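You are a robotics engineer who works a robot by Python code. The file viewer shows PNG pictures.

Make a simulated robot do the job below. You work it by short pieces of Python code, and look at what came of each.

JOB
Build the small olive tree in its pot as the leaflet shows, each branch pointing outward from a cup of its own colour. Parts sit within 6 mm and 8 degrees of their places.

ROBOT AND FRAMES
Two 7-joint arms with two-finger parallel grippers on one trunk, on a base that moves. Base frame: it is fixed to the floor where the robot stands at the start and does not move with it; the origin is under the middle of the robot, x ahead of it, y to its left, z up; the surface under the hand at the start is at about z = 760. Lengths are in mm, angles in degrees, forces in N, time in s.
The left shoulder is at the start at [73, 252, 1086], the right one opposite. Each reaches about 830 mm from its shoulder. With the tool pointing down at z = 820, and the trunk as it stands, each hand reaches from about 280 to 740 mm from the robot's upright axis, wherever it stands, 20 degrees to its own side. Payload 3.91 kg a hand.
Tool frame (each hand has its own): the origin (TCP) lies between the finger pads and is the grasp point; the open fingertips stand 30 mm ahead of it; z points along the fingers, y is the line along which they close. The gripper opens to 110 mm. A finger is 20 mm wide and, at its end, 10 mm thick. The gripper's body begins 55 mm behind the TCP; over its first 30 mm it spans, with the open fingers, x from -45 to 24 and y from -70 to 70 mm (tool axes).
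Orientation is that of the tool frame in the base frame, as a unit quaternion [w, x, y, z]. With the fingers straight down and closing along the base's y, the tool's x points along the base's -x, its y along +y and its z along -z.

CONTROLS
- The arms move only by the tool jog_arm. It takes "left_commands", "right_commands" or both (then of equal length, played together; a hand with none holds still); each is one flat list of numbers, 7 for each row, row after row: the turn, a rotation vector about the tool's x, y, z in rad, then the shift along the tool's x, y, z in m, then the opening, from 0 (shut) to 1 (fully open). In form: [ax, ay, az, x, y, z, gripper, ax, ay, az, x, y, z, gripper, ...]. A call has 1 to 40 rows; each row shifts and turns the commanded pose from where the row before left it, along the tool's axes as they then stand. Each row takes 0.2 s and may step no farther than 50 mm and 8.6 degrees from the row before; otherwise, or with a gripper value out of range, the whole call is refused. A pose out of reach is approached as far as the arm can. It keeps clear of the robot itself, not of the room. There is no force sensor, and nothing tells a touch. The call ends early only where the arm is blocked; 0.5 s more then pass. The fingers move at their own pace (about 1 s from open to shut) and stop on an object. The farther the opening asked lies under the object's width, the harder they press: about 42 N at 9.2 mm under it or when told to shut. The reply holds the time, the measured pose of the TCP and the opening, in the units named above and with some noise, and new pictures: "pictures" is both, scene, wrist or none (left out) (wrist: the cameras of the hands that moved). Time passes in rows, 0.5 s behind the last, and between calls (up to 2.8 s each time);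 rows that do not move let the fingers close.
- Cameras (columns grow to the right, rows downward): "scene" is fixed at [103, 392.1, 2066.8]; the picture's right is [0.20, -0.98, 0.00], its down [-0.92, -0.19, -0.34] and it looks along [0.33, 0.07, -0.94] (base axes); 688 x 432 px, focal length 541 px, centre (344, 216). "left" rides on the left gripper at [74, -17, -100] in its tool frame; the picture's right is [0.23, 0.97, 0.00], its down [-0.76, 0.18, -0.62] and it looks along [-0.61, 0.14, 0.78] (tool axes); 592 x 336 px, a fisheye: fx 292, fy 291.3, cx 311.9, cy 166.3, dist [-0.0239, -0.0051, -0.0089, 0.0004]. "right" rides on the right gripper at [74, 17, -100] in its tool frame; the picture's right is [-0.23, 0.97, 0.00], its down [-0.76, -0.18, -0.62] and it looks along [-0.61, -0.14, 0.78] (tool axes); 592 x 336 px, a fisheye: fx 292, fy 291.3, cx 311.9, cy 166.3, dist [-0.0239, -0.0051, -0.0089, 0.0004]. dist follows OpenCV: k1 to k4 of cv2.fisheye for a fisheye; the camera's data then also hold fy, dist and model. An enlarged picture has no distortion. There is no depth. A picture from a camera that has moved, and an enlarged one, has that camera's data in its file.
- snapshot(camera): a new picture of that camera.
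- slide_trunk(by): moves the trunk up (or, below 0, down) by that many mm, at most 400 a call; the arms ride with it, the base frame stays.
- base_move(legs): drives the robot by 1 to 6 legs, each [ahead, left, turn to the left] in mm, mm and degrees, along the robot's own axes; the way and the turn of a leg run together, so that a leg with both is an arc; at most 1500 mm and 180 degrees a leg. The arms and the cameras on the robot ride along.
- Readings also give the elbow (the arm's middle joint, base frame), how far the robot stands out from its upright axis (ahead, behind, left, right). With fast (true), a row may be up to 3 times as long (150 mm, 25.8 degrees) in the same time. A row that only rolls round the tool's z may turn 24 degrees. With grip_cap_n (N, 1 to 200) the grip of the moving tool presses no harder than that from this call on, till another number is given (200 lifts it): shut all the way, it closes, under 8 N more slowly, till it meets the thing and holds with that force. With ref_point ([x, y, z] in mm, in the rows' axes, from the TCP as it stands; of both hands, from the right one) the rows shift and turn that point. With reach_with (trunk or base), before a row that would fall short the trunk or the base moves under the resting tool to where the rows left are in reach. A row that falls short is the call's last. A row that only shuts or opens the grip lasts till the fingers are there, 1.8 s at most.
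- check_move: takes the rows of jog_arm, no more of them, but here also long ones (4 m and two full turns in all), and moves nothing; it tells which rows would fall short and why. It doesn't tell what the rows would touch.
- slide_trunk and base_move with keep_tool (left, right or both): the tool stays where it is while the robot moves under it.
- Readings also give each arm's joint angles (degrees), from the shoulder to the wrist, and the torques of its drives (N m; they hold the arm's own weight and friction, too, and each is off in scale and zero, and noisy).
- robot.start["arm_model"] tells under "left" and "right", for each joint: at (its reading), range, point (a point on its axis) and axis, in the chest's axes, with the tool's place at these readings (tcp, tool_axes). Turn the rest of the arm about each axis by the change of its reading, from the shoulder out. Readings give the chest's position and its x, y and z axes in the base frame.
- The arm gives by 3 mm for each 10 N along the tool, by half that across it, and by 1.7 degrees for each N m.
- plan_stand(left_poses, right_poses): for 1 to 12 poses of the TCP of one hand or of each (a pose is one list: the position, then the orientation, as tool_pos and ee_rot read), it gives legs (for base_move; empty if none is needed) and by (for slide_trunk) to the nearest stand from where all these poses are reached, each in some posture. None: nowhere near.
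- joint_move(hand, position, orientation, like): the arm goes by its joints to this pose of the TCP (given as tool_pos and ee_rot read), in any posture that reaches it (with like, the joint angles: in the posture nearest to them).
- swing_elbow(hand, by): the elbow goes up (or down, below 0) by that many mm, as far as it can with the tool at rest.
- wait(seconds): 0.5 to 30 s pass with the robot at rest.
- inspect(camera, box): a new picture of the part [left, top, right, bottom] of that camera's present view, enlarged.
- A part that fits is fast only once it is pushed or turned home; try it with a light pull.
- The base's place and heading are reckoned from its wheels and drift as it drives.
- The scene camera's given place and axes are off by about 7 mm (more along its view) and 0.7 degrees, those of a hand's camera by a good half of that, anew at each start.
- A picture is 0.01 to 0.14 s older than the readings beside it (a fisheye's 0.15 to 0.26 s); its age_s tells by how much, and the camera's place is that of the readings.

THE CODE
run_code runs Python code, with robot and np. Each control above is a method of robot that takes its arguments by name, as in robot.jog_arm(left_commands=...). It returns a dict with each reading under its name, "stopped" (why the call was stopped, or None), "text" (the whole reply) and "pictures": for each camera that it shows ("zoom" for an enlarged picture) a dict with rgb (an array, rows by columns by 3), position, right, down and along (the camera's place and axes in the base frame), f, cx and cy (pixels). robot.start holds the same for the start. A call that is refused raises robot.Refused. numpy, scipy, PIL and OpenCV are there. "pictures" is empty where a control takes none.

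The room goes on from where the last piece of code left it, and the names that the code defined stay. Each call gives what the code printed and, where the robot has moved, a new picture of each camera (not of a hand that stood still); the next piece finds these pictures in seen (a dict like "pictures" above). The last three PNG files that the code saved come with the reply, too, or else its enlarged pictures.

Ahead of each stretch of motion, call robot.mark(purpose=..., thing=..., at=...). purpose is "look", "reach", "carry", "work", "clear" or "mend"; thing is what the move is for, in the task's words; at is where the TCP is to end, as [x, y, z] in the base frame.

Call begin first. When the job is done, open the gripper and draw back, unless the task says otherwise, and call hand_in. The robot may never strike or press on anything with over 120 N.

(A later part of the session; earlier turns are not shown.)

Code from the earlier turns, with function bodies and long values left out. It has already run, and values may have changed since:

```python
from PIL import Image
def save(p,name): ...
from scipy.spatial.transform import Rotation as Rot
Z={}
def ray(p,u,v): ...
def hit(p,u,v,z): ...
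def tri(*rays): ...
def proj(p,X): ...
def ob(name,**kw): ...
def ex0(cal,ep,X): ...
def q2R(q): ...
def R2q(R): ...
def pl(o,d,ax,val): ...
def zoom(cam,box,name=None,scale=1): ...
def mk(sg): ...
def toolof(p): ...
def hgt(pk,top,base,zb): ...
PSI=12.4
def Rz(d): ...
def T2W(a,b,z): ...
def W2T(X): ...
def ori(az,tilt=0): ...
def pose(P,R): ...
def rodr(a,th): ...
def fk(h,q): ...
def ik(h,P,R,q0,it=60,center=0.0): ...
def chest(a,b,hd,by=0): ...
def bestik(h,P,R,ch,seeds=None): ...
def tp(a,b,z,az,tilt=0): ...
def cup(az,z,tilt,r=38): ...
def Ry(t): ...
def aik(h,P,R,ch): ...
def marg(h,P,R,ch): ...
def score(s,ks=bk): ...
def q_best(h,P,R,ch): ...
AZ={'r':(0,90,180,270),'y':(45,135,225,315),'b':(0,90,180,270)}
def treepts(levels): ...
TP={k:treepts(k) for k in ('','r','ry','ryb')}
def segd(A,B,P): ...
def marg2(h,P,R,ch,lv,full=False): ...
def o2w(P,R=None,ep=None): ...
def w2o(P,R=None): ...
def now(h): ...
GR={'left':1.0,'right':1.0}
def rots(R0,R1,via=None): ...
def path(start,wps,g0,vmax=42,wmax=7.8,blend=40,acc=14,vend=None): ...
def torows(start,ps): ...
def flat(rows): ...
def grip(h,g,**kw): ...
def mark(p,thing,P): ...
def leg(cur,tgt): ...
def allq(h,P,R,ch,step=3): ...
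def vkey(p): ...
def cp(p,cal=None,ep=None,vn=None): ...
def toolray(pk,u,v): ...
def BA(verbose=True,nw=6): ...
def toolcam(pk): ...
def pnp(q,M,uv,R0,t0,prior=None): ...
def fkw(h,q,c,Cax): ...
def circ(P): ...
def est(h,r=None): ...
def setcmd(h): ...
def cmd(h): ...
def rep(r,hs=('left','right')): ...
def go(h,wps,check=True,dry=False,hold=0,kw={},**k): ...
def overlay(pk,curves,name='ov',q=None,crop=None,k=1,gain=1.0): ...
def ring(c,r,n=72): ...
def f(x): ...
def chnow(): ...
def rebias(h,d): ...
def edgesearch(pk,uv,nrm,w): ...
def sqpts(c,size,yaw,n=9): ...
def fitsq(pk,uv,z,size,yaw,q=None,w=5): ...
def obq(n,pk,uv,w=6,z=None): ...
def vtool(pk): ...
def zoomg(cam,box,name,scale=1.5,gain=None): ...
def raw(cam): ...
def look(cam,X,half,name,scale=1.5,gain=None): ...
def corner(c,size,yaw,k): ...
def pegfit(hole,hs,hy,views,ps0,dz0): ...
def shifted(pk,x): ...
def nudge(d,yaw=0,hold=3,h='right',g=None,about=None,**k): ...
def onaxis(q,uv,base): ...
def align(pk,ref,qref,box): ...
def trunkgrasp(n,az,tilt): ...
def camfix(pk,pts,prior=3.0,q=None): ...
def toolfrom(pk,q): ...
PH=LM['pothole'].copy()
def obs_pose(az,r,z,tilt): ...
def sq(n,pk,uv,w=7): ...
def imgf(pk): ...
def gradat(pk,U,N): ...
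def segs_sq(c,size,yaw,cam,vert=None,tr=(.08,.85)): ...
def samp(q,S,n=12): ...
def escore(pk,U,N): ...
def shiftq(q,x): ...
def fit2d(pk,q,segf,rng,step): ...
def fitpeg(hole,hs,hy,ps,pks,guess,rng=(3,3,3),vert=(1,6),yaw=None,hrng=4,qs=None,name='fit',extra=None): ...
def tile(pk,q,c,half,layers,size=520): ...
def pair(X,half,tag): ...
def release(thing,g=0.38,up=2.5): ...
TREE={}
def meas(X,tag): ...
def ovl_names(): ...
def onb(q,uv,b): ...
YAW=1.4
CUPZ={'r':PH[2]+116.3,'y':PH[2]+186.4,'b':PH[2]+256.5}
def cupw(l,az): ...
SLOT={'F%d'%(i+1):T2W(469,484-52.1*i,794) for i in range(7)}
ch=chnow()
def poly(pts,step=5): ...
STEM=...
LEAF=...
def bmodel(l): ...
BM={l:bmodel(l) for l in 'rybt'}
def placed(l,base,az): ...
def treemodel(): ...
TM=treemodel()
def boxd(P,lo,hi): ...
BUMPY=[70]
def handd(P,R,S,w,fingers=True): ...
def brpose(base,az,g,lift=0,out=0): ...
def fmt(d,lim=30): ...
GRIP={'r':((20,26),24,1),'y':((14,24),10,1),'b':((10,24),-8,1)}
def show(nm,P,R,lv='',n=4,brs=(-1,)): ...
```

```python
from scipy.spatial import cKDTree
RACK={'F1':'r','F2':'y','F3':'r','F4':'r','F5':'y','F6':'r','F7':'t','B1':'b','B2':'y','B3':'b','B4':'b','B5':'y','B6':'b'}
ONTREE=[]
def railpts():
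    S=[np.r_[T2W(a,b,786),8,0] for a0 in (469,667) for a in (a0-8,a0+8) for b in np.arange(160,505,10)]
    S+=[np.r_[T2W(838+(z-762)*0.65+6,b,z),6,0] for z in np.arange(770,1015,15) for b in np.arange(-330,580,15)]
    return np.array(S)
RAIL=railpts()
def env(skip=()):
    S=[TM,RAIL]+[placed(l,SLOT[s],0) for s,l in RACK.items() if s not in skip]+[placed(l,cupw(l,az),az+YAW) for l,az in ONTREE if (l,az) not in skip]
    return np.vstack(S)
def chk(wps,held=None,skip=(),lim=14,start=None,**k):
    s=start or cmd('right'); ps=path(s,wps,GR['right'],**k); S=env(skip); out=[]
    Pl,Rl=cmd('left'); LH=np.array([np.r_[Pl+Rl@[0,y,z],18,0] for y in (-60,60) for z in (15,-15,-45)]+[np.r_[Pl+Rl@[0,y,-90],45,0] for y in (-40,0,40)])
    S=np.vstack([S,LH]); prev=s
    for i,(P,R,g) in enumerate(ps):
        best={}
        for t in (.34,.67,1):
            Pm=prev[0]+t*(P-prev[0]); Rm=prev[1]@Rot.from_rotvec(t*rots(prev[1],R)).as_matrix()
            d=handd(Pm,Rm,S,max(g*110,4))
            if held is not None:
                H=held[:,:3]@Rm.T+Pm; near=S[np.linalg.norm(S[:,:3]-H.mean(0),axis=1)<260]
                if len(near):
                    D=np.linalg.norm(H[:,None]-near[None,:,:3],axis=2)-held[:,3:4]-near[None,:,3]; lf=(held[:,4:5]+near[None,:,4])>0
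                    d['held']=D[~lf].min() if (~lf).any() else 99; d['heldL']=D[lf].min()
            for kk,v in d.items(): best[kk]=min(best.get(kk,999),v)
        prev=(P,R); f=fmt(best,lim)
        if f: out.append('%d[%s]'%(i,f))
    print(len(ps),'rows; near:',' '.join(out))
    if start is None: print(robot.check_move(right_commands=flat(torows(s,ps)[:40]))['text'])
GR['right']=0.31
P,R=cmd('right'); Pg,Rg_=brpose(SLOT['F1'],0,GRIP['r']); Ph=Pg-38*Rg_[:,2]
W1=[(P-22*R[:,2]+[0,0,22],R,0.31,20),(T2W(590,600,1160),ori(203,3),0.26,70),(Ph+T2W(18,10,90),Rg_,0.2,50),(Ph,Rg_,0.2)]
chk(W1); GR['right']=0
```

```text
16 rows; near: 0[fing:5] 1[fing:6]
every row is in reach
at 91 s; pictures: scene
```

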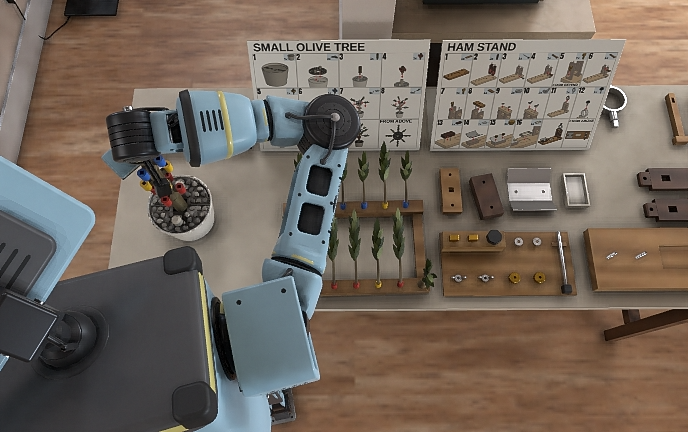

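```python
release('blue trunk piece',0.33,up=1.0)
mark('reach','red branch 1',Ph)
r=go('right',W1,hold=2)
look('right',SLOT['F1']+T2W(15,0,20),70,'r38a',1.7)
look('scene',PH+[0,0,210],32,'s38a')
zoomg('left',[100,10,260,170],'l38g',1.7)
```

```text
None 36.3
18 rows
t 95.0 stopped None chest [77.8, 730.7, 1224.7]
right cmdtip [503.85 485.5  853.34] cam/rd/fk-cmd [-1.1 -2.1  3. ] [-1.9 -2.5  4.1] [-1.  -2.1  1.7] rot [-0.36 -0.11  0.1 ] w 22.5 
   q [81.6, 69.6, -96.9, 130.8, 86.9, -79.3, 74.3] elb [ 512.  205. 1161.] tq [7.45, 4.17, 6.69, 2.69, 0.53, -0.44, 0.01]
at 95 s; pictures: scene, right, r38a.png, s38a.png, l38g.png
```

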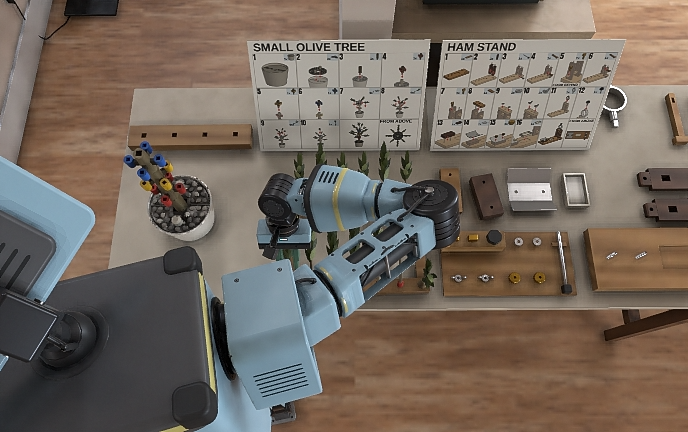

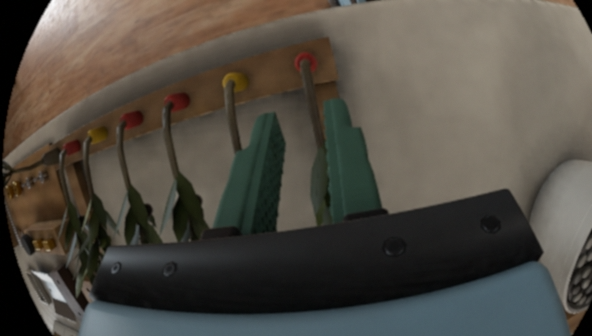

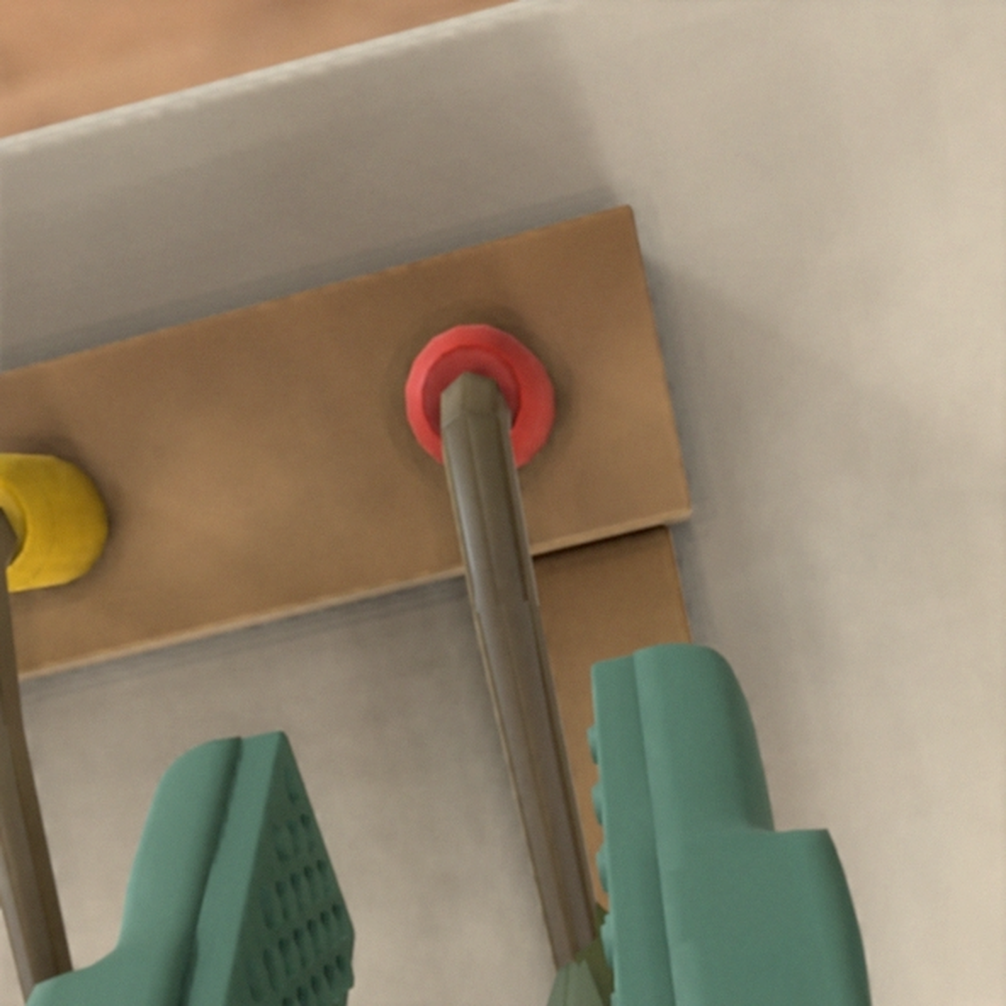

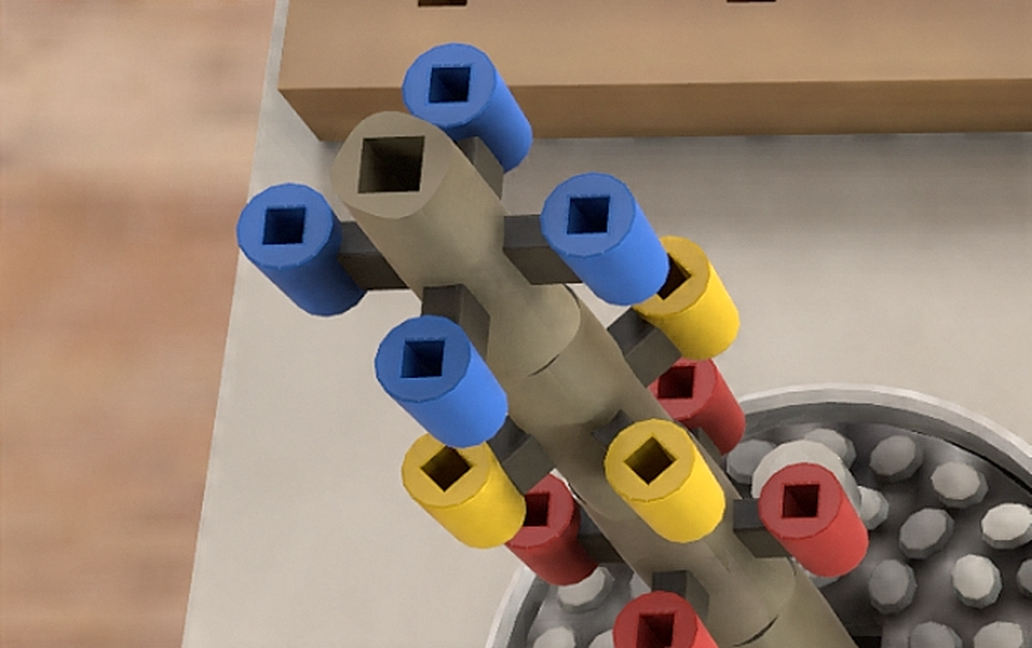

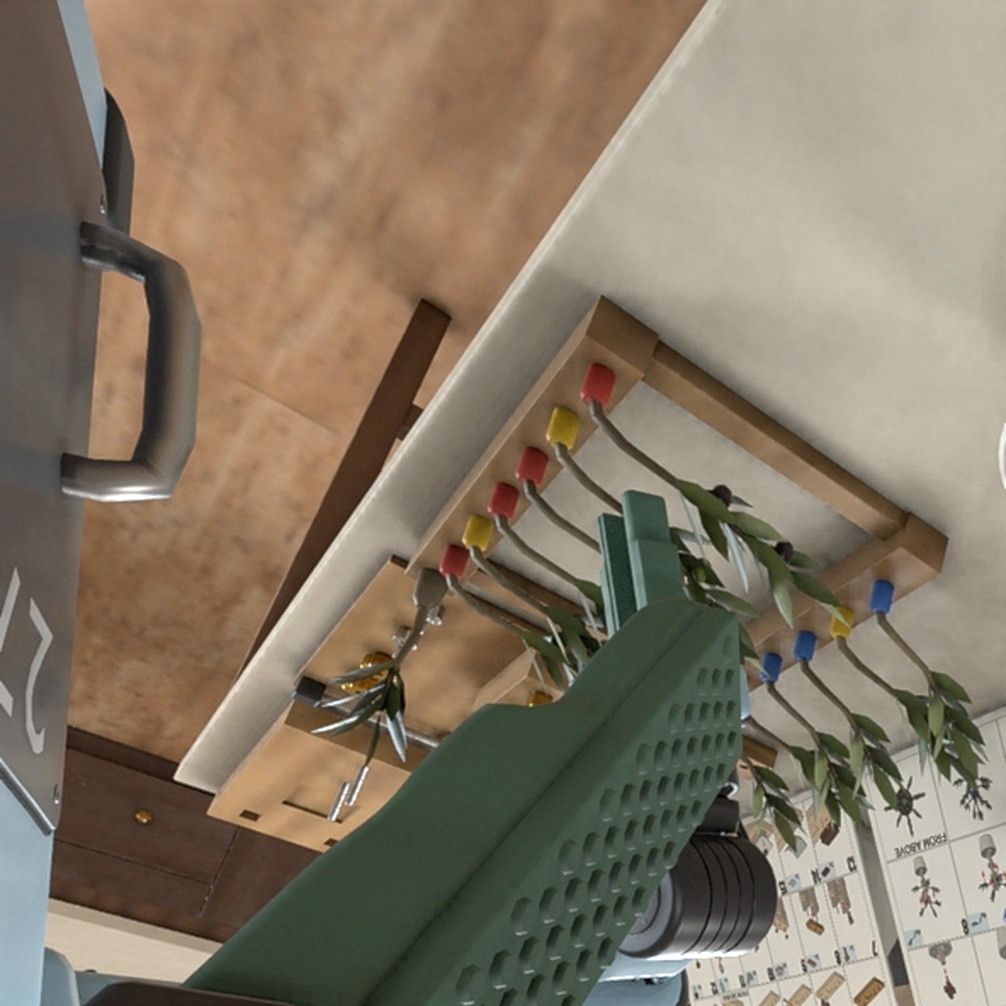

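```python
qs=cp(Z['s38a'])
for n,uv,dz,sz,yw0 in [('blutop',(391,165),280.7,11.4,1.5),('b0',(449,85),256.5,7.6,1.5),('b90',(284,226),256.5,7.6,1.5),('b180',(423,358),256.5,7.6,1.5),('b270',(589,215),256.5,7.6,1.5),('y135',(446,465),186.4,7.6,46.5),('y225',(649,460),186.4,7.6,46.5),('r270',(801,500),116.3,7.6,1.5)]:
    u,s_,yw,e=fitsq('s38a',uv,PH[2]+dz,sz,yw0,q=qs); TREE[n]=hit(qs,*u,PH[2]+dz); print(n,W2T(TREE[n]-PH),round(s_,2),round(yw,1))
q=cp(Z['r38a']); Pv,Rv=toolfrom('r38a',q); P,R=cmd('right'); print('reading-cmd',W2T(Pv-P))
for zz in (791,794,797): A=[W2T(hit(q,*uv,zz)) for uv in [(631,206),(692,519),(0,372),(20,679)]]; print(zz,A,np.linalg.norm(A[0]-A[1]))
print('sleeve',W2T(hit(q,468.5,398,813)),'stem',[W2T(hit(q,*uv,794+z)) for uv,z in [((476,418),28),((504,605),35.5),((571,960),37.5)]])
print('F2',W2T(hit(q,-10,533,813)))
```

```text
blutop [ -0.39   0.16 280.7 ] 11.53 1.4
b0 [ 28.87   0.99 256.5 ] 7.66 1.6
b90 [ -0.99  29.29 256.5 ] 7.67 1.4
b180 [-29.34  -0.51 256.5 ] 7.63 1.6
b270 [  0.48 -28.83 256.5 ] 7.66 1.6
y135 [-21.16  20.44 186.4 ] 7.54 46.4
y225 [-20.22 -20.69 186.4 ] 7.62 46.2
r270 [  0.58 -29.01 116.3 ] 7.73 1.4
reading-cmd [-1.11 -2.15  2.98]
791 [array([450.72, 502.72, 791.  ]), array([483.75, 503.15, 791.  ]), array([451.44, 429.67, 791.  ]), array([484.73, 422.32, 791.  ])] 33.03219800646531
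794 [array([451.27, 502.72, 794.  ]), array([483.84, 503.15, 794.  ]), array([451.99, 430.7 , 794.  ]), array([484.81, 423.46, 794.  ])] 32.568050366717664
797 [array([451.83, 502.73, 797.  ]), array([483.93, 503.15, 797.  ]), array([452.53, 431.73, 797.  ]), array([484.89, 424.59, 797.  ])] 32.1039027269699
sleeve [468.34 483.57 813.  ] stem [array([471.27, 484.8 , 822.  ]), array([488.75, 484.56, 829.5 ]), array([522.75, 484.11, 831.5 ])]
F2 [470.31 431.69 813.  ]
at 95 s; pictures: none, as the robot has not moved
```

```python
YAW=1.45
bias=T2W(-1.1,-2.15,0.8)
Pg,Rg_=brpose(T2W(468.5,484.5,794),-0.3,GRIP['r']); Pg=Pg-bias
mark('reach','red branch 1',Pg)
r=go('right',[(Pg,Rg_,0.16)],vmax=15,wmax=3,hold=1)
zoomg('right',[255,40,355,170],'r39a',1.7)
```

```text
5 rows
t 96.6 stopped None chest [77.8, 730.6, 1224.7]
right cmdtip [489.   488.05 817.83] cam/rd/fk-cmd [-1.8 -2.7  1.2] [-1.8 -2.3  2. ] [-1.8 -1.3  0.8] rot [-0.44 -0.09  0.17] w 17.0 
   q [76.7, 67.4, -99.1, 129.1, 81.4, -75.1, 75.7] elb [ 518.  208. 1140.] tq [7.66, 4.71, 5.64, 3.61, 0.52, -0.4, -0.01]
at 97 s; pictures: scene, right, r39a.png
```

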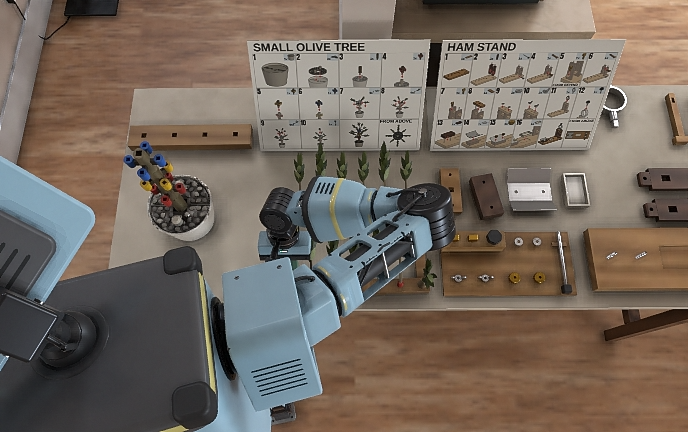

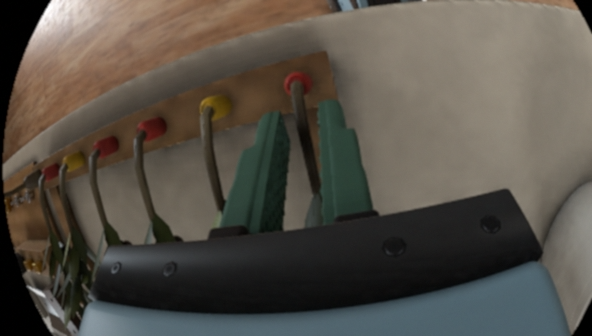

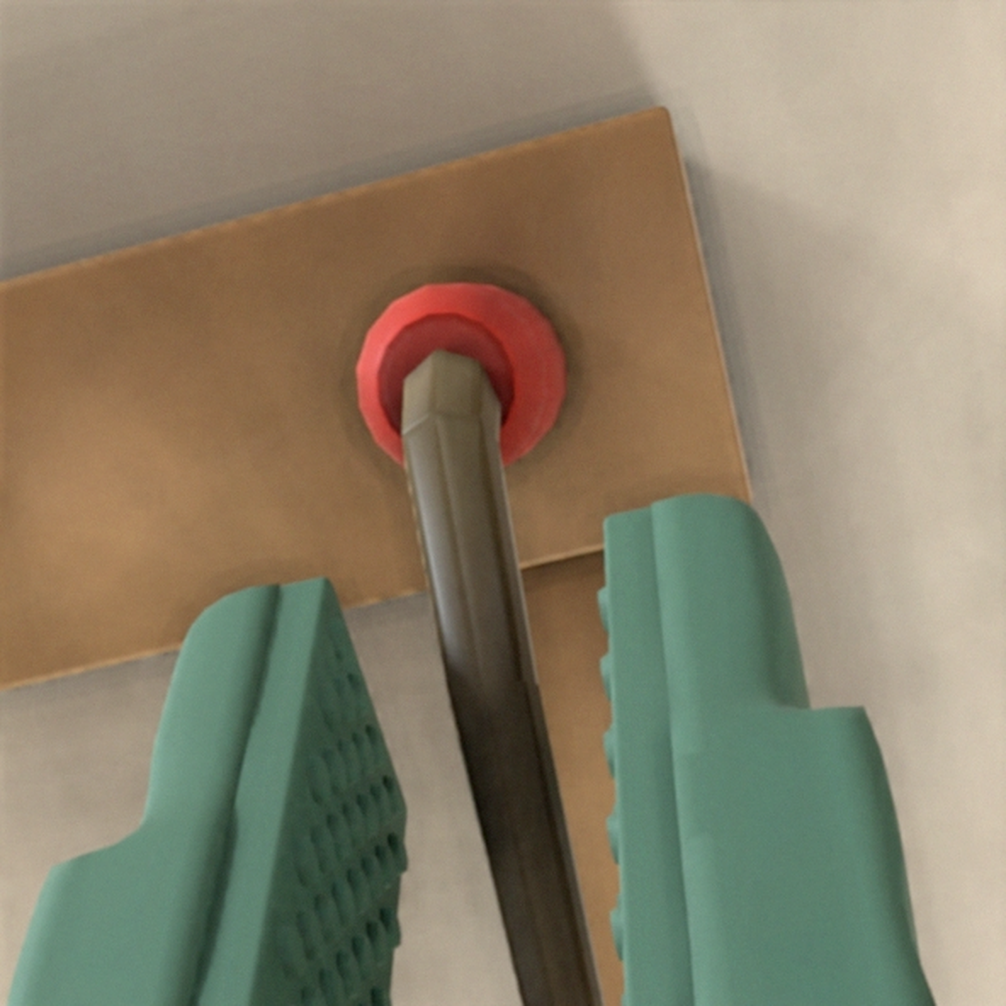

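```python
def camat(pk,P,R):
    q=toolcam(pk); q['position']=P+R@q['position']
    for k in ('right','down','along'): q[k]=R@q[k]
    return q
P,R=cmd('right'); Ra=toolof(Z['r39a'])[0]; Ra=o2w(np.zeros(3),Ra)[1]
q=camat('r39a',P+bias,Ra)
for nm,uv,z in (('sleeve',(446,378),19.5),('k1',(452,420),28),('k2',(493,685),35.5),('s',(556,1000),37)):
    X=hit(q,*uv,794+z); print(nm,W2T(X),'tool',Ra.T@(X-P-bias))
print([W2T(hit(q,*uv,794)) for uv in [(668,106),(0,282),(0,691),(600,549)]])
print('pads',[pl(*toolray('r39a',*uv),2,28.5) for uv in [(326,577),(605,518)]])
```

```text
sleeve [468.26 483.53 813.5 ] tool [15.83 -2.12 42.69]
k1 [471.43 484.54 822.  ] tool [16.4  -1.17 33.63]
k2 [488.84 484.47 829.5 ] tool [ 3.55 -1.26 19.69]
s [510.57 484.19 831.  ] tool [-15.69  -1.51   9.48]
[array([451.36, 502.29, 794.  ]), array([452.11, 446.51, 794.  ]), array([484.19, 436.99, 794.  ]), array([483.21, 490.11, 794.  ])]
pads [array([  9.5 , -11.82,  28.5 ]), array([ 9.39,  7.85, 28.5 ])]
at 97 s; pictures: none, as the robot has not moved
```

```python
r=grip('right',0.0)
zoomg('right',[255,40,355,170],'r40a',1.0)
P,R=cmd('right'); PICK=(P+bias,Ra)
mark('carry','red branch 1',brpose(cupw('r',0),YAW,GRIP['r'])[0])
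r=nudge((0,0,32),hold=1,vmax=14,wmax=2)
zoomg('right',[255,40,355,170],'r41a',1.7)
look('left',SLOT['F1']+T2W(15,0,40),16,'l41a',1.7)
```

```text
t 97.2 stopped None chest [77.8, 730.6, 1224.7]
right cmdtip [489.   488.05 817.83] cam/rd/fk-cmd [-1.8 -2.7  1.3] [-1.8 -2.3  2.1] [-1.5 -1.4  0.7] rot [-0.43 -0.11  0.19] w 5.3 
   q [76.7, 67.4, -99.1, 129.1, 81.3, -75.1, 75.7] elb [ 518.  208. 1140.] tq [7.51, 4.1, 6.27, 2.79, 0.54, -0.35, 0.05]
5 rows
t 98.3 stopped None chest [77.8, 730.7, 1224.7]
right cmdtip [489.   488.05 849.83] cam/rd/fk-cmd [-0.7 -0.5  0.4] [-1.2  0.3  0.1] [-0.5 -1.  -0.7] rot [-0.31  0.09  0.09] w 5.0 
   q [79.3, 69.3, -96.7, 132.5, 84.8, -78.5, 76.6] elb [ 512.  204. 1151.] tq [7.4, 4.26, 5.76, 3.24, 0.63, -0.47, -0.1]
at 98 s; pictures: scene, right, r40a.png, r41a.png, l41a.png
```

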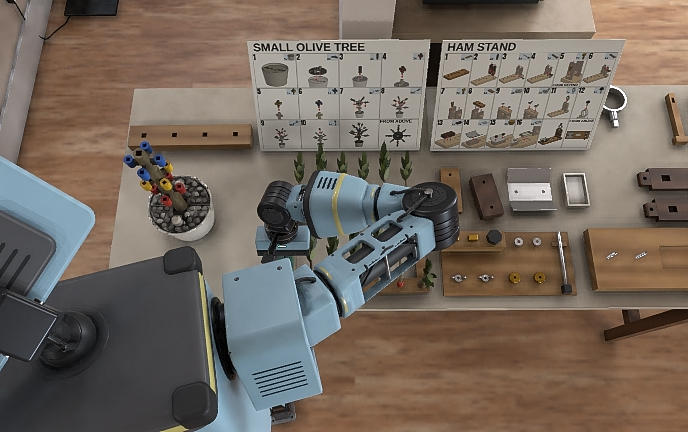

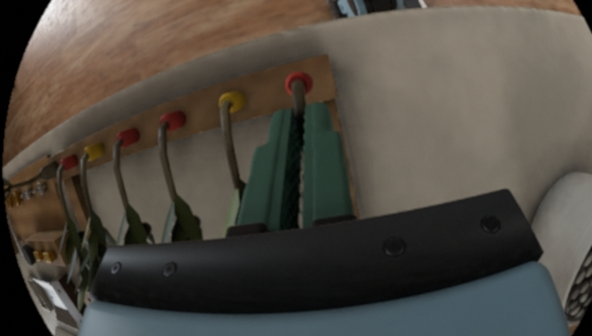

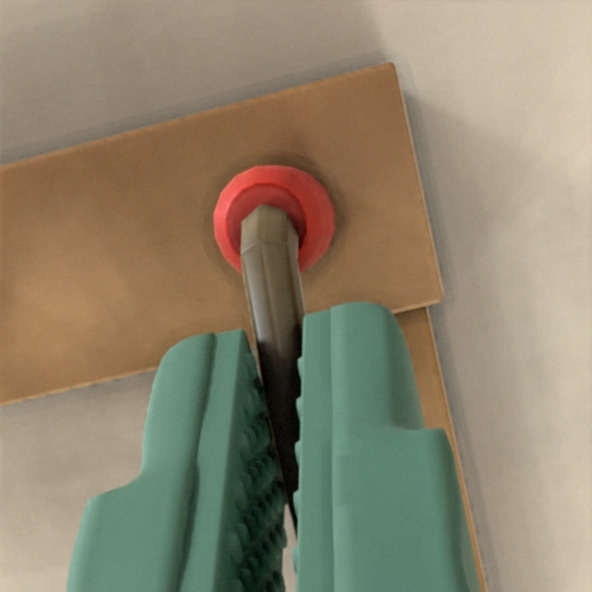

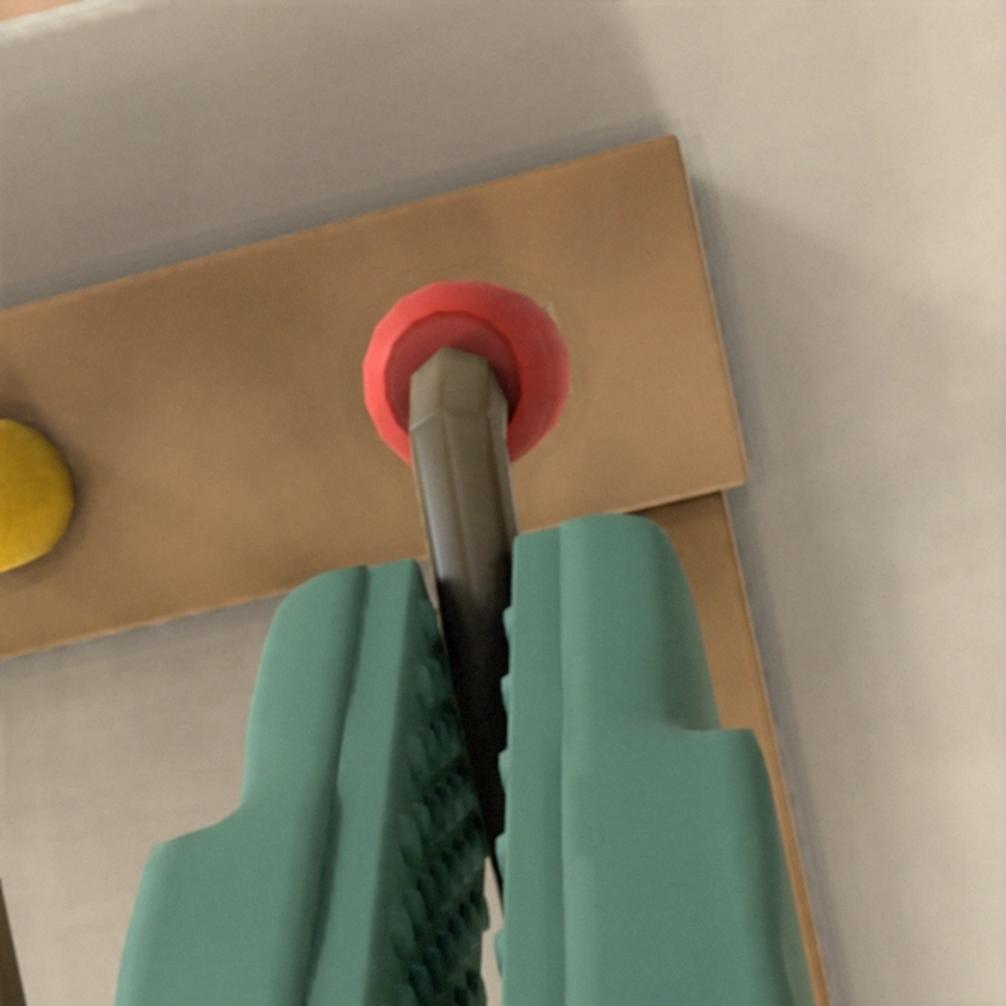

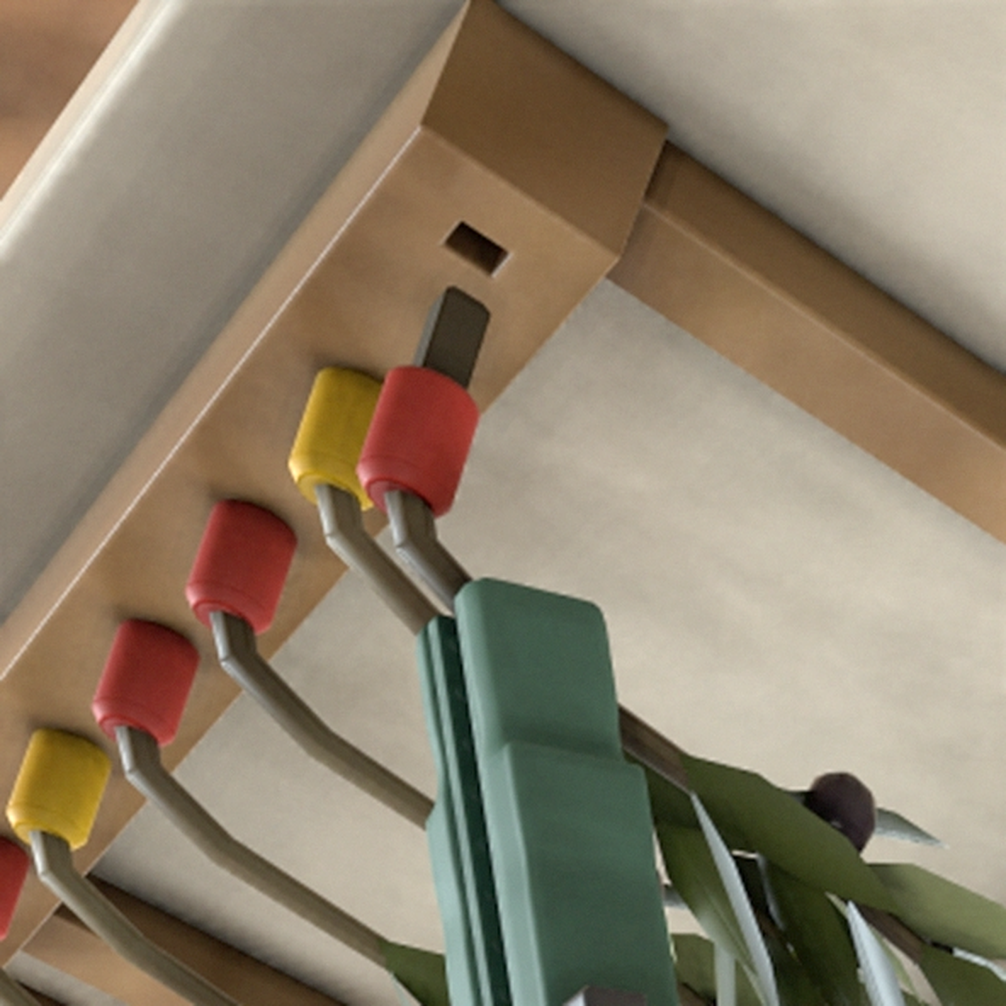

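```python
for l in 'ryb': BM[l]=np.vstack([BM[l],[0,0,-17,4,0]])
def inhand(pk,uv,zs=42.7):
    """sleeve base in tool axes, from the sleeve top seen in the own camera"""
    up=PICK[1].T@[0,0,1.]; o,d=ray(toolcam(pk),*uv); h=PICK[1].T@(np.array([0,0,794+19.5])-PICK[0]*[0,0,1]); 
    t=((794+19.5-PICK[0][2])-o@up)/(d@up); return o+t*d-19.5*up
def heldmodel(l,B,Rpick): M=BM[l]; return np.c_[B+M[:,:3]@(Rpick.T@Rz(PSI+0.6)).T,M[:,3:]]
B=inhand('r41a',(452,376)); Rp=cmd('right')[1]; print(B)
del RACK['F1']
def cuppose(l,az,B,Rp,lift=24,out=0,bias=(0,0,0)):
    Rn=Rz(az+YAW-0.6)@Rp; X=cupw(l,az)+Rz(PSI+YAW+az)[:,0]*out+[0,0,lift]; return X-Rn@B-T2W(*bias),Rn
PH2=PH+T2W(-0.25,0.05,0)
def cupw(l,az): return PH2*[1,1,0]+Rz(PSI+YAW+az)[:,0]*29.15+[0,0,CUPZ[l]]
bt=(-1.2,-1.0,1.0)
P,R=cmd('right'); Pn,Rn=cuppose('r',0,B,Rp,24.5,0,bt); Po,_=cuppose('r',0,B,Rp,30,45,bt)
W1=[(P+T2W(15,5,110),R,0,60),(Po+T2W(0,-125,0),Rn,0,70),(Po,Rn,0,30),(Pn,Rn,0)]
HM=heldmodel('r',B,Rp); chk(W1,held=HM)
```

```text
[ 7.94 -1.51 60.51]
17 rows; near: 14[held:12] 15[held:3] 16[fing:13 held:3]
every row is in reach
at 98 s; pictures: scene
```

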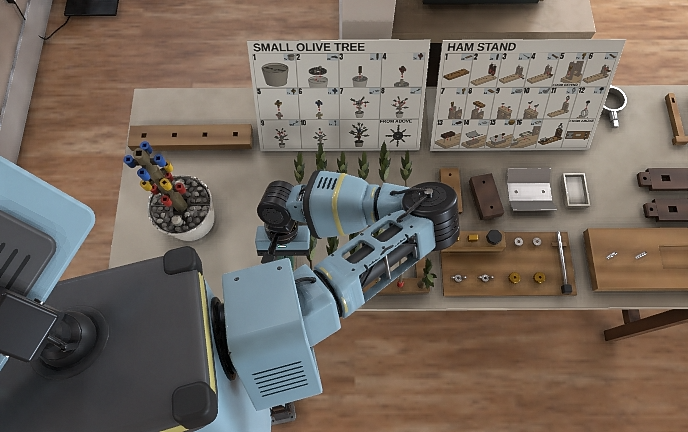

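```python
r=go('right',W1,hold=3)
def views(l,az,tag):
    X=cupw(l,az); look('right',X+[0,0,25],32,'r'+tag,1.5); look('left',X+[0,0,15],14,'l'+tag)
    import os; os.remove('l'+tag+'.png'); Image.fromarray(tile('l'+tag,shiftq(cp(Z['l'+tag]),[-1.9,2.0]),X+[0,0,15],40,[],800)).save('ltile.png')
views('r',0,'42')
```

```text
20 rows
t 102.4 stopped None chest [77.6, 730.5, 1225.0]
right cmdtip [ 701.61  746.76 1018.1 ] cam/rd/fk-cmd [-2.3 -2.6  2.1] [-3.1 -1.6  2.3] [-2.7 -1.1  0.9] rot [0.06 0.01 0.24] w 5.0 
   q [103.4, 17.9, -85.1, 72.5, 108.8, -101.5, 70.8] elb [ 648.  468. 1206.] tq [18.98, -1.09, 7.89, 0.02, 0.52, -0.41, 0.01]
at 102 s; pictures: scene, right, r42.png, ltile.png
```

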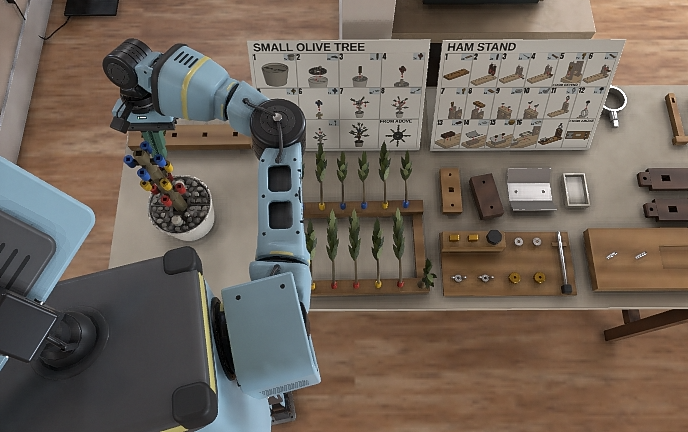

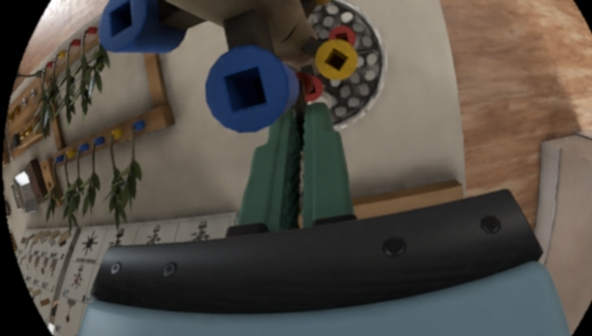

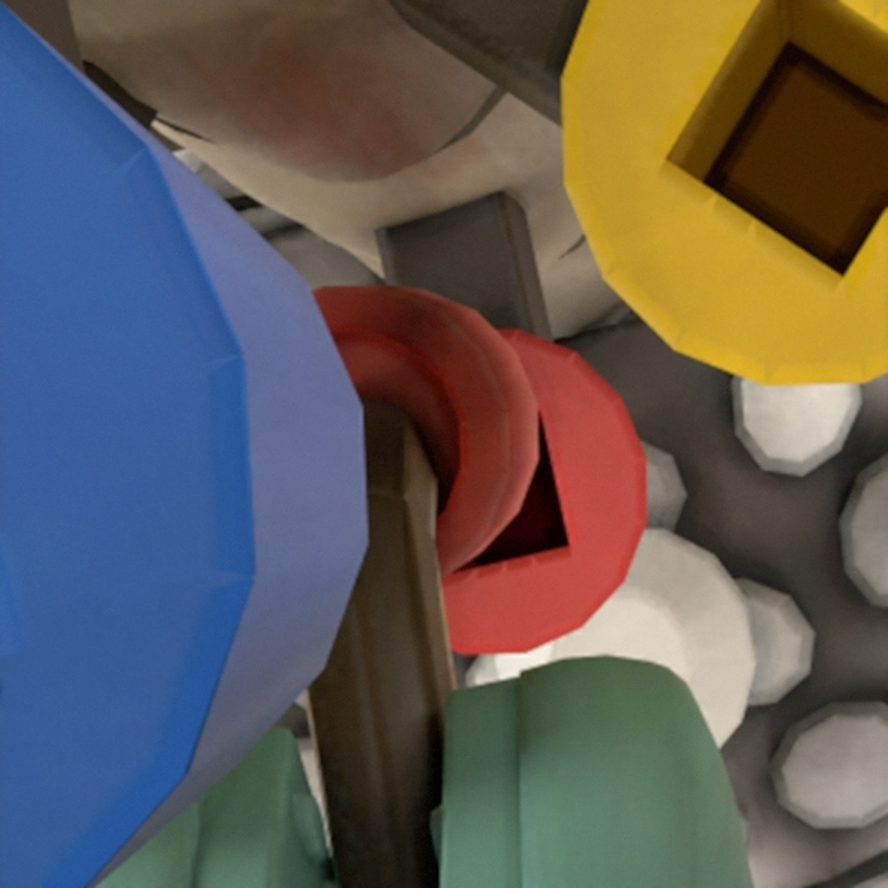

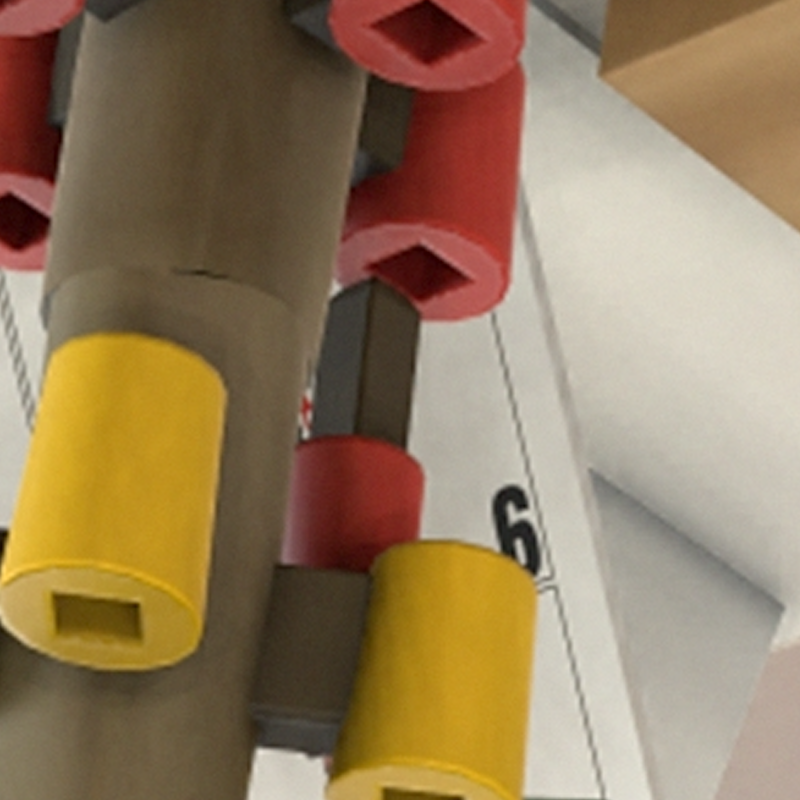

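```python
def cupz(l,az): return cupw(l,az)
def fitcup(pk,l,az,q,w=8,uv=None):
    X=cupw(l,az); uv=proj(q,X) if uv is None else uv
    # coarse search then edge fit
    def segf(qq):
        C=[corner(X,7.6,YAW+az,k) for k in [(1,1),(-1,1),(-1,-1),(1,-1)]]; return [(C[i]+.1*(C[(i+1)%4]-C[i]),C[i]+.9*(C[(i+1)%4]-C[i])) for i in range(4)]
    x,sc=fit2d(pk,q,segf,4.0,0.15); uv=proj(shiftq(q,x),X)
    u,sz,yw,e=fitsq(pk,uv,X[2],7.6,YAW+az,q=q,w=w); print(l,az,'shift',x,'size %.2f yaw %.1f e %.2f'%(sz,yw-az,e)); return X,u
zoomg('right',[195,20,375,140],'r42w',1.5)
q=cp(Z['r42w']); pts=[fitcup('r42w','b',0,q),fitcup('r42w','y',45,q),fitcup('r42w','r',90,q,4)]
q2=camfix('r42w',pts); Pv,Rv=toolfrom('r42w',q2); up=Rp.T@[0,0,1.]
print('vision-cmd',W2T(Pv-cmd('right')[0]),'peg tip - cup',W2T(Pv+Rv@(B-20*up)-cupw('r',0)),'sleeve top',W2T(Pv+Rv@(B+19.5*up)-cupw('r',0)))
d=q2['position']-q['position']; q3=cp(Z['r42']); q3['position']=q3['position']+d
overlay('r42',[(ring(cupw('r',0),9),(0,255,0)),(np.array([corner(cupw('r',0),7.6,YAW,k) for k in [(1,1),(-1,1),(-1,-1),(1,-1),(1,1)]]),(0,255,0)),(ring(Pv+Rv@(B+19.5*up),4.4),(0,255,255)),(ring(Pv+Rv@(B+1*up),6.8),(255,255,0))],'ov1',q=q3,gain=2.5)
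x,Q=fitpeg(cupw('r',0),7.6,YAW,7.0,['l42'],W2T(Pv+Rv@(B-18.5*up)-cupw('r',0)),rng=(2,2,0.01),vert=(1,9),hrng=5)
```

```text
b 0 shift [-0.42 -1.86] size 7.83 yaw 1.7 e 0.16
y 45 shift [-0.39 -1.86] size 7.66 yaw 1.4 e 0.11
r 90 shift [ 0.06 -1.71] size 7.60 yaw 1.8 e 0.13
r42w cam shift [-1.72  0.12  0.03] res [-0.04 -0.1  -0.21 -0.02  0.25  0.11]
vision-cmd [-3.97 -2.49  2.1 ] peg tip - cup [-2.76 -1.55  5.6 ] sleeve top [-2.76 -1.59 45.1 ]
l42 hole shift [-1.86  1.92] 9.5
peg-hole (a,b,z) [-4.66 -0.45  6.79] score 11.5
at 102 s; pictures: r42w.png, ov1.png, fit.png
```

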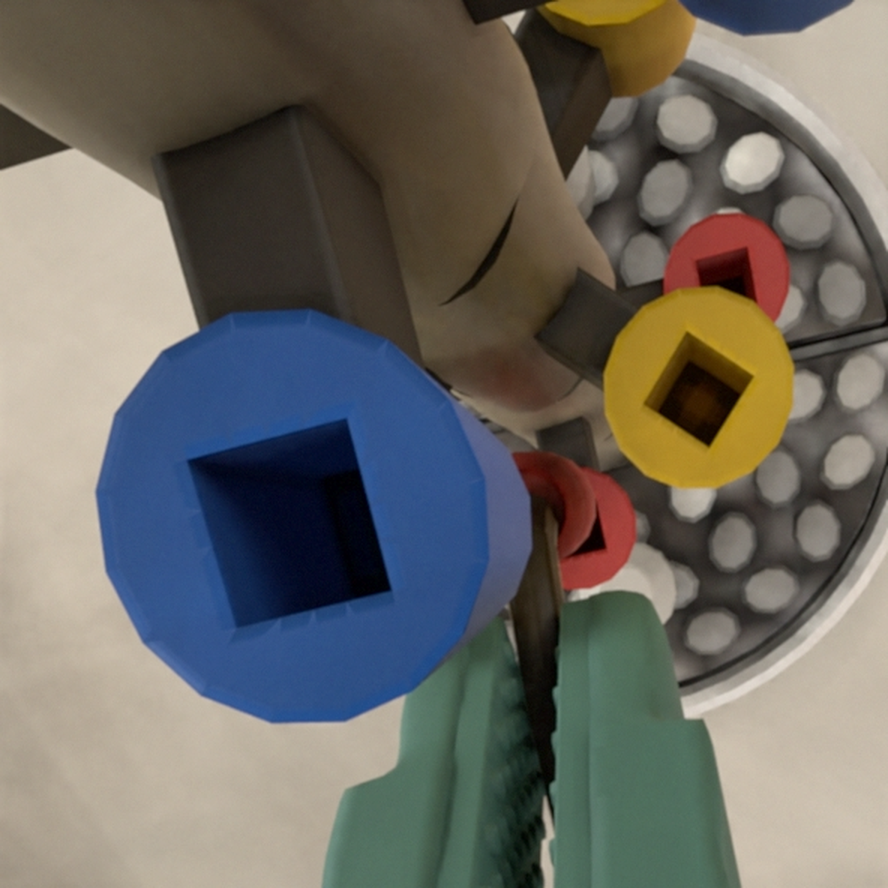

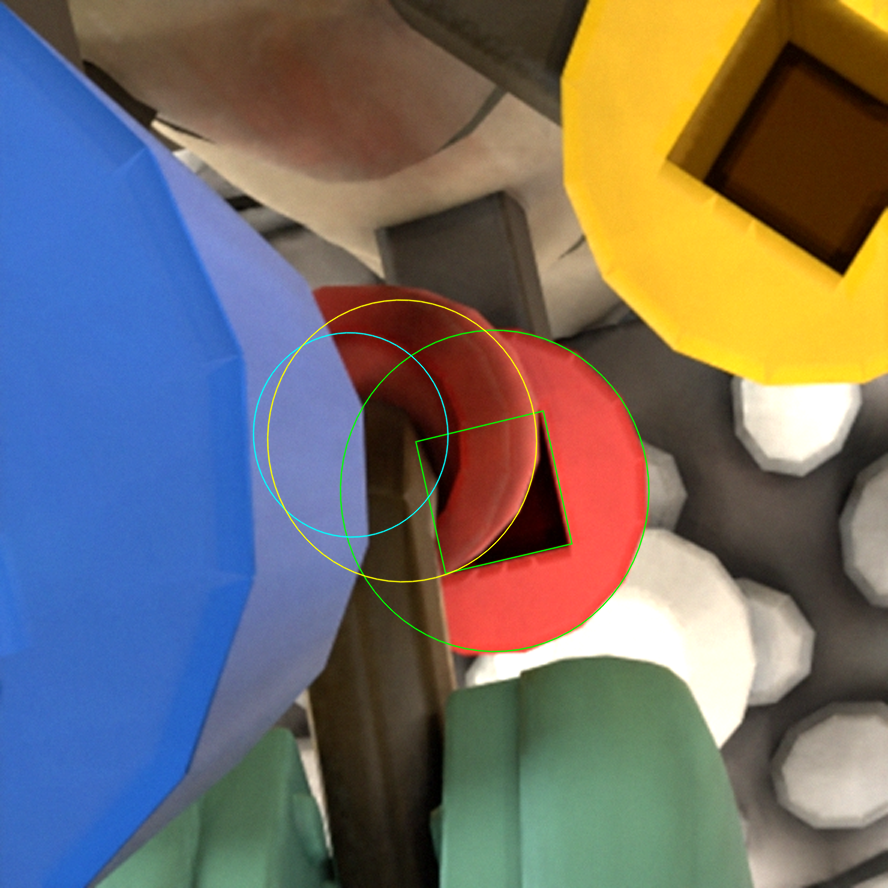

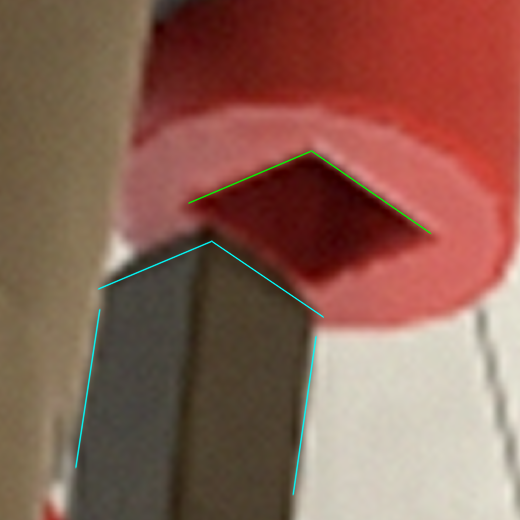

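```python
import inspect as _i
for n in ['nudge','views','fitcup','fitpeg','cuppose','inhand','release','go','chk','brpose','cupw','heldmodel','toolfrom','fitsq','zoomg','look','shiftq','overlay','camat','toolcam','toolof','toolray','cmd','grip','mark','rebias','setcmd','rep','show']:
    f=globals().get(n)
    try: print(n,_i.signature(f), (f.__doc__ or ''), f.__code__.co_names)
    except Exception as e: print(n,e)
print(RACK); print(ONTREE); print(AZ); print(CUPZ); print(SLOT)
print(cmd('right'))
print(B,PICK)
```

```text
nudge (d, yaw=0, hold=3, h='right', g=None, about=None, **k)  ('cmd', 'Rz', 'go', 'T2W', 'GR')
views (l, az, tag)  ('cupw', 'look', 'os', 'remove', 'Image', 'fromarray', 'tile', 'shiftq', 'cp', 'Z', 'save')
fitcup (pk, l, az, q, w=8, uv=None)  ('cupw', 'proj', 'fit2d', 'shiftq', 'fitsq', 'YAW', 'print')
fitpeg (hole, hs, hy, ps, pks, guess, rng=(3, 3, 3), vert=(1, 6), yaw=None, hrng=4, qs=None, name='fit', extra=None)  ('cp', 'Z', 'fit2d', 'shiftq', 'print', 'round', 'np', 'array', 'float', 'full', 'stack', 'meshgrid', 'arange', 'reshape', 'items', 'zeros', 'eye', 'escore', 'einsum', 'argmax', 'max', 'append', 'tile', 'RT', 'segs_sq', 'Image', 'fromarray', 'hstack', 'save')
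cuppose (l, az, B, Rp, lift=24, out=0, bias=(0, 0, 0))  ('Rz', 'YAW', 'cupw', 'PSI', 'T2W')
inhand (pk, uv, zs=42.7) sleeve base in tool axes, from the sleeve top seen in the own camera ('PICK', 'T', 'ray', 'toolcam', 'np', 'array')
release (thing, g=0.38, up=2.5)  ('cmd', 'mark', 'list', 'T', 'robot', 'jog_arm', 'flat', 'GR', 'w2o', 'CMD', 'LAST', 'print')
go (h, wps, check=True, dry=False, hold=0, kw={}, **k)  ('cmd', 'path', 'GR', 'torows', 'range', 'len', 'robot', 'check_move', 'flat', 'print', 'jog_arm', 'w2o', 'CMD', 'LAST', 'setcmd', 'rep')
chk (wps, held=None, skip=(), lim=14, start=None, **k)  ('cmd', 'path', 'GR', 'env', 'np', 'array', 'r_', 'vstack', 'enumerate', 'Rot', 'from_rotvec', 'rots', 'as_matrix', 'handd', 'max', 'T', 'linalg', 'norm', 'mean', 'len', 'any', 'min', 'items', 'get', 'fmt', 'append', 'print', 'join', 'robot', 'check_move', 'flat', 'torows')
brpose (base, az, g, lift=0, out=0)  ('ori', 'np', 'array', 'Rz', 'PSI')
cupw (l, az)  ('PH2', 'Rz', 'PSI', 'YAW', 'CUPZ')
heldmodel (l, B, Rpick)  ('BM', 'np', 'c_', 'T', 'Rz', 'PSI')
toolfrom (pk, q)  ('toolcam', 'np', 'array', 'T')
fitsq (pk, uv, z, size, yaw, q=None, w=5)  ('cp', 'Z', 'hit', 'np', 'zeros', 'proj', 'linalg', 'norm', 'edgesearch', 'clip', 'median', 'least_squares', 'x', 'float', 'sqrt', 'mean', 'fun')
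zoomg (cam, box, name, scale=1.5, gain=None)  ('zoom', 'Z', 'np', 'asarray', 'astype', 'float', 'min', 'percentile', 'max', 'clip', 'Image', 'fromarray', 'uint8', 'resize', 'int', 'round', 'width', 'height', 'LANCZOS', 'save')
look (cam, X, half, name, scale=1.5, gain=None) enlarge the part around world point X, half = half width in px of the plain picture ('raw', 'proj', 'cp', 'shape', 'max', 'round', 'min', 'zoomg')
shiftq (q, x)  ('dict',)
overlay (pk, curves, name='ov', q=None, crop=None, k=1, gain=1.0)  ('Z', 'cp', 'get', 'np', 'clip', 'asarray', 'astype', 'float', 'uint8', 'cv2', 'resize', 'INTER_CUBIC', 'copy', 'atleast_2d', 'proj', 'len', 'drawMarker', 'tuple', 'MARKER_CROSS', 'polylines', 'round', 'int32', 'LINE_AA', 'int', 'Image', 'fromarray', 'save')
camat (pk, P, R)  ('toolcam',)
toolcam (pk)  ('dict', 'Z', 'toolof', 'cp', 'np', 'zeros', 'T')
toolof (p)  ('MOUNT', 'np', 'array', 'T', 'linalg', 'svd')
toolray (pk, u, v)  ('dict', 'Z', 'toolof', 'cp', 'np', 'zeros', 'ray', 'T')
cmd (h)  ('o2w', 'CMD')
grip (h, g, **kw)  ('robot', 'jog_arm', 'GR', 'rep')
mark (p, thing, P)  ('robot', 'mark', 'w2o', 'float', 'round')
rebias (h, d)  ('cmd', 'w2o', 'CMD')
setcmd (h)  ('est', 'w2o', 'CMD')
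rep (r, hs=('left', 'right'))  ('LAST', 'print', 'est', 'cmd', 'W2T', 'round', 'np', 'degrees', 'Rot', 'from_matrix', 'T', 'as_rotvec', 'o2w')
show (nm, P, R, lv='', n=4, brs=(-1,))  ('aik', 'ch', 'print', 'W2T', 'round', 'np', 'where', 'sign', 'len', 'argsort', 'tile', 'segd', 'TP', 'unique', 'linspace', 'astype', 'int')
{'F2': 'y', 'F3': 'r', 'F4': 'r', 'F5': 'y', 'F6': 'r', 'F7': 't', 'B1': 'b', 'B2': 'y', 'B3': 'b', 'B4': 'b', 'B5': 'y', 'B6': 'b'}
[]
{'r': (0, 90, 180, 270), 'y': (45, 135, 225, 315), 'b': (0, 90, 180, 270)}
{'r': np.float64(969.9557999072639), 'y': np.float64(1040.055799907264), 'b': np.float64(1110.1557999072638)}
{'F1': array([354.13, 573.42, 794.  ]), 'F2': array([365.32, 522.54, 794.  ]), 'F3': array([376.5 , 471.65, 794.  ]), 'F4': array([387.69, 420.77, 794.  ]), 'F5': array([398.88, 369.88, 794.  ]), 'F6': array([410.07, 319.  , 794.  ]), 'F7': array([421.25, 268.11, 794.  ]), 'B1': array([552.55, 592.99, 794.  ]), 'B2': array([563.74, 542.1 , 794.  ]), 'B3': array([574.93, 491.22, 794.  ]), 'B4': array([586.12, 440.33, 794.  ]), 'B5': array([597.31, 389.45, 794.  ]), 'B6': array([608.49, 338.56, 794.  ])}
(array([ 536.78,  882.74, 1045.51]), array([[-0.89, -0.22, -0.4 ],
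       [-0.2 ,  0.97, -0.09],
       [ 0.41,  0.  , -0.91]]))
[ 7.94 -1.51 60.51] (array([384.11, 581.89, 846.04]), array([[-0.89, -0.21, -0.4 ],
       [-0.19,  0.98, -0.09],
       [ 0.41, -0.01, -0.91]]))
at 102 s; pictures: none, as the robot has not moved
```

```python
nudge((3.5,1.5,-2.0),hold=3)
views('r',0,'14')
P,R=cmd('right'); print('cmdtip',W2T(P+R@B)-[0,0,20], 'cup',W2T(cupw('r',0)))
print([k for k in Z][-12:])
```

```text
4 rows
t 103.3 stopped None chest [77.6, 730.5, 1225.0]
right cmdtip [ 705.11  748.26 1016.1 ] cam/rd/fk-cmd [-3.4 -2.4  0.2] [-2.8 -2.4  1.3] [-3.1 -2.2  0.2] rot [ 0.03 -0.04  0.34] w 5.0 
   q [103.2, 17.5, -85.2, 71.4, 108.5, -101.6, 70.1] elb [ 648.  471. 1206.] tq [18.98, 0.05, 8.12, 0.57, 0.6, -0.36, 0.04]
cmdtip [685.47 746.57 971.46] cup [680.77 744.07 969.96]
['r38a', 's38a', 'l38g', 'r39a', 'r40a', 'r41a', 'l41a', 'r42', 'l42', 'r42w', 'r14', 'l14']
at 103 s; pictures: scene, r14.png, ltile.png
```

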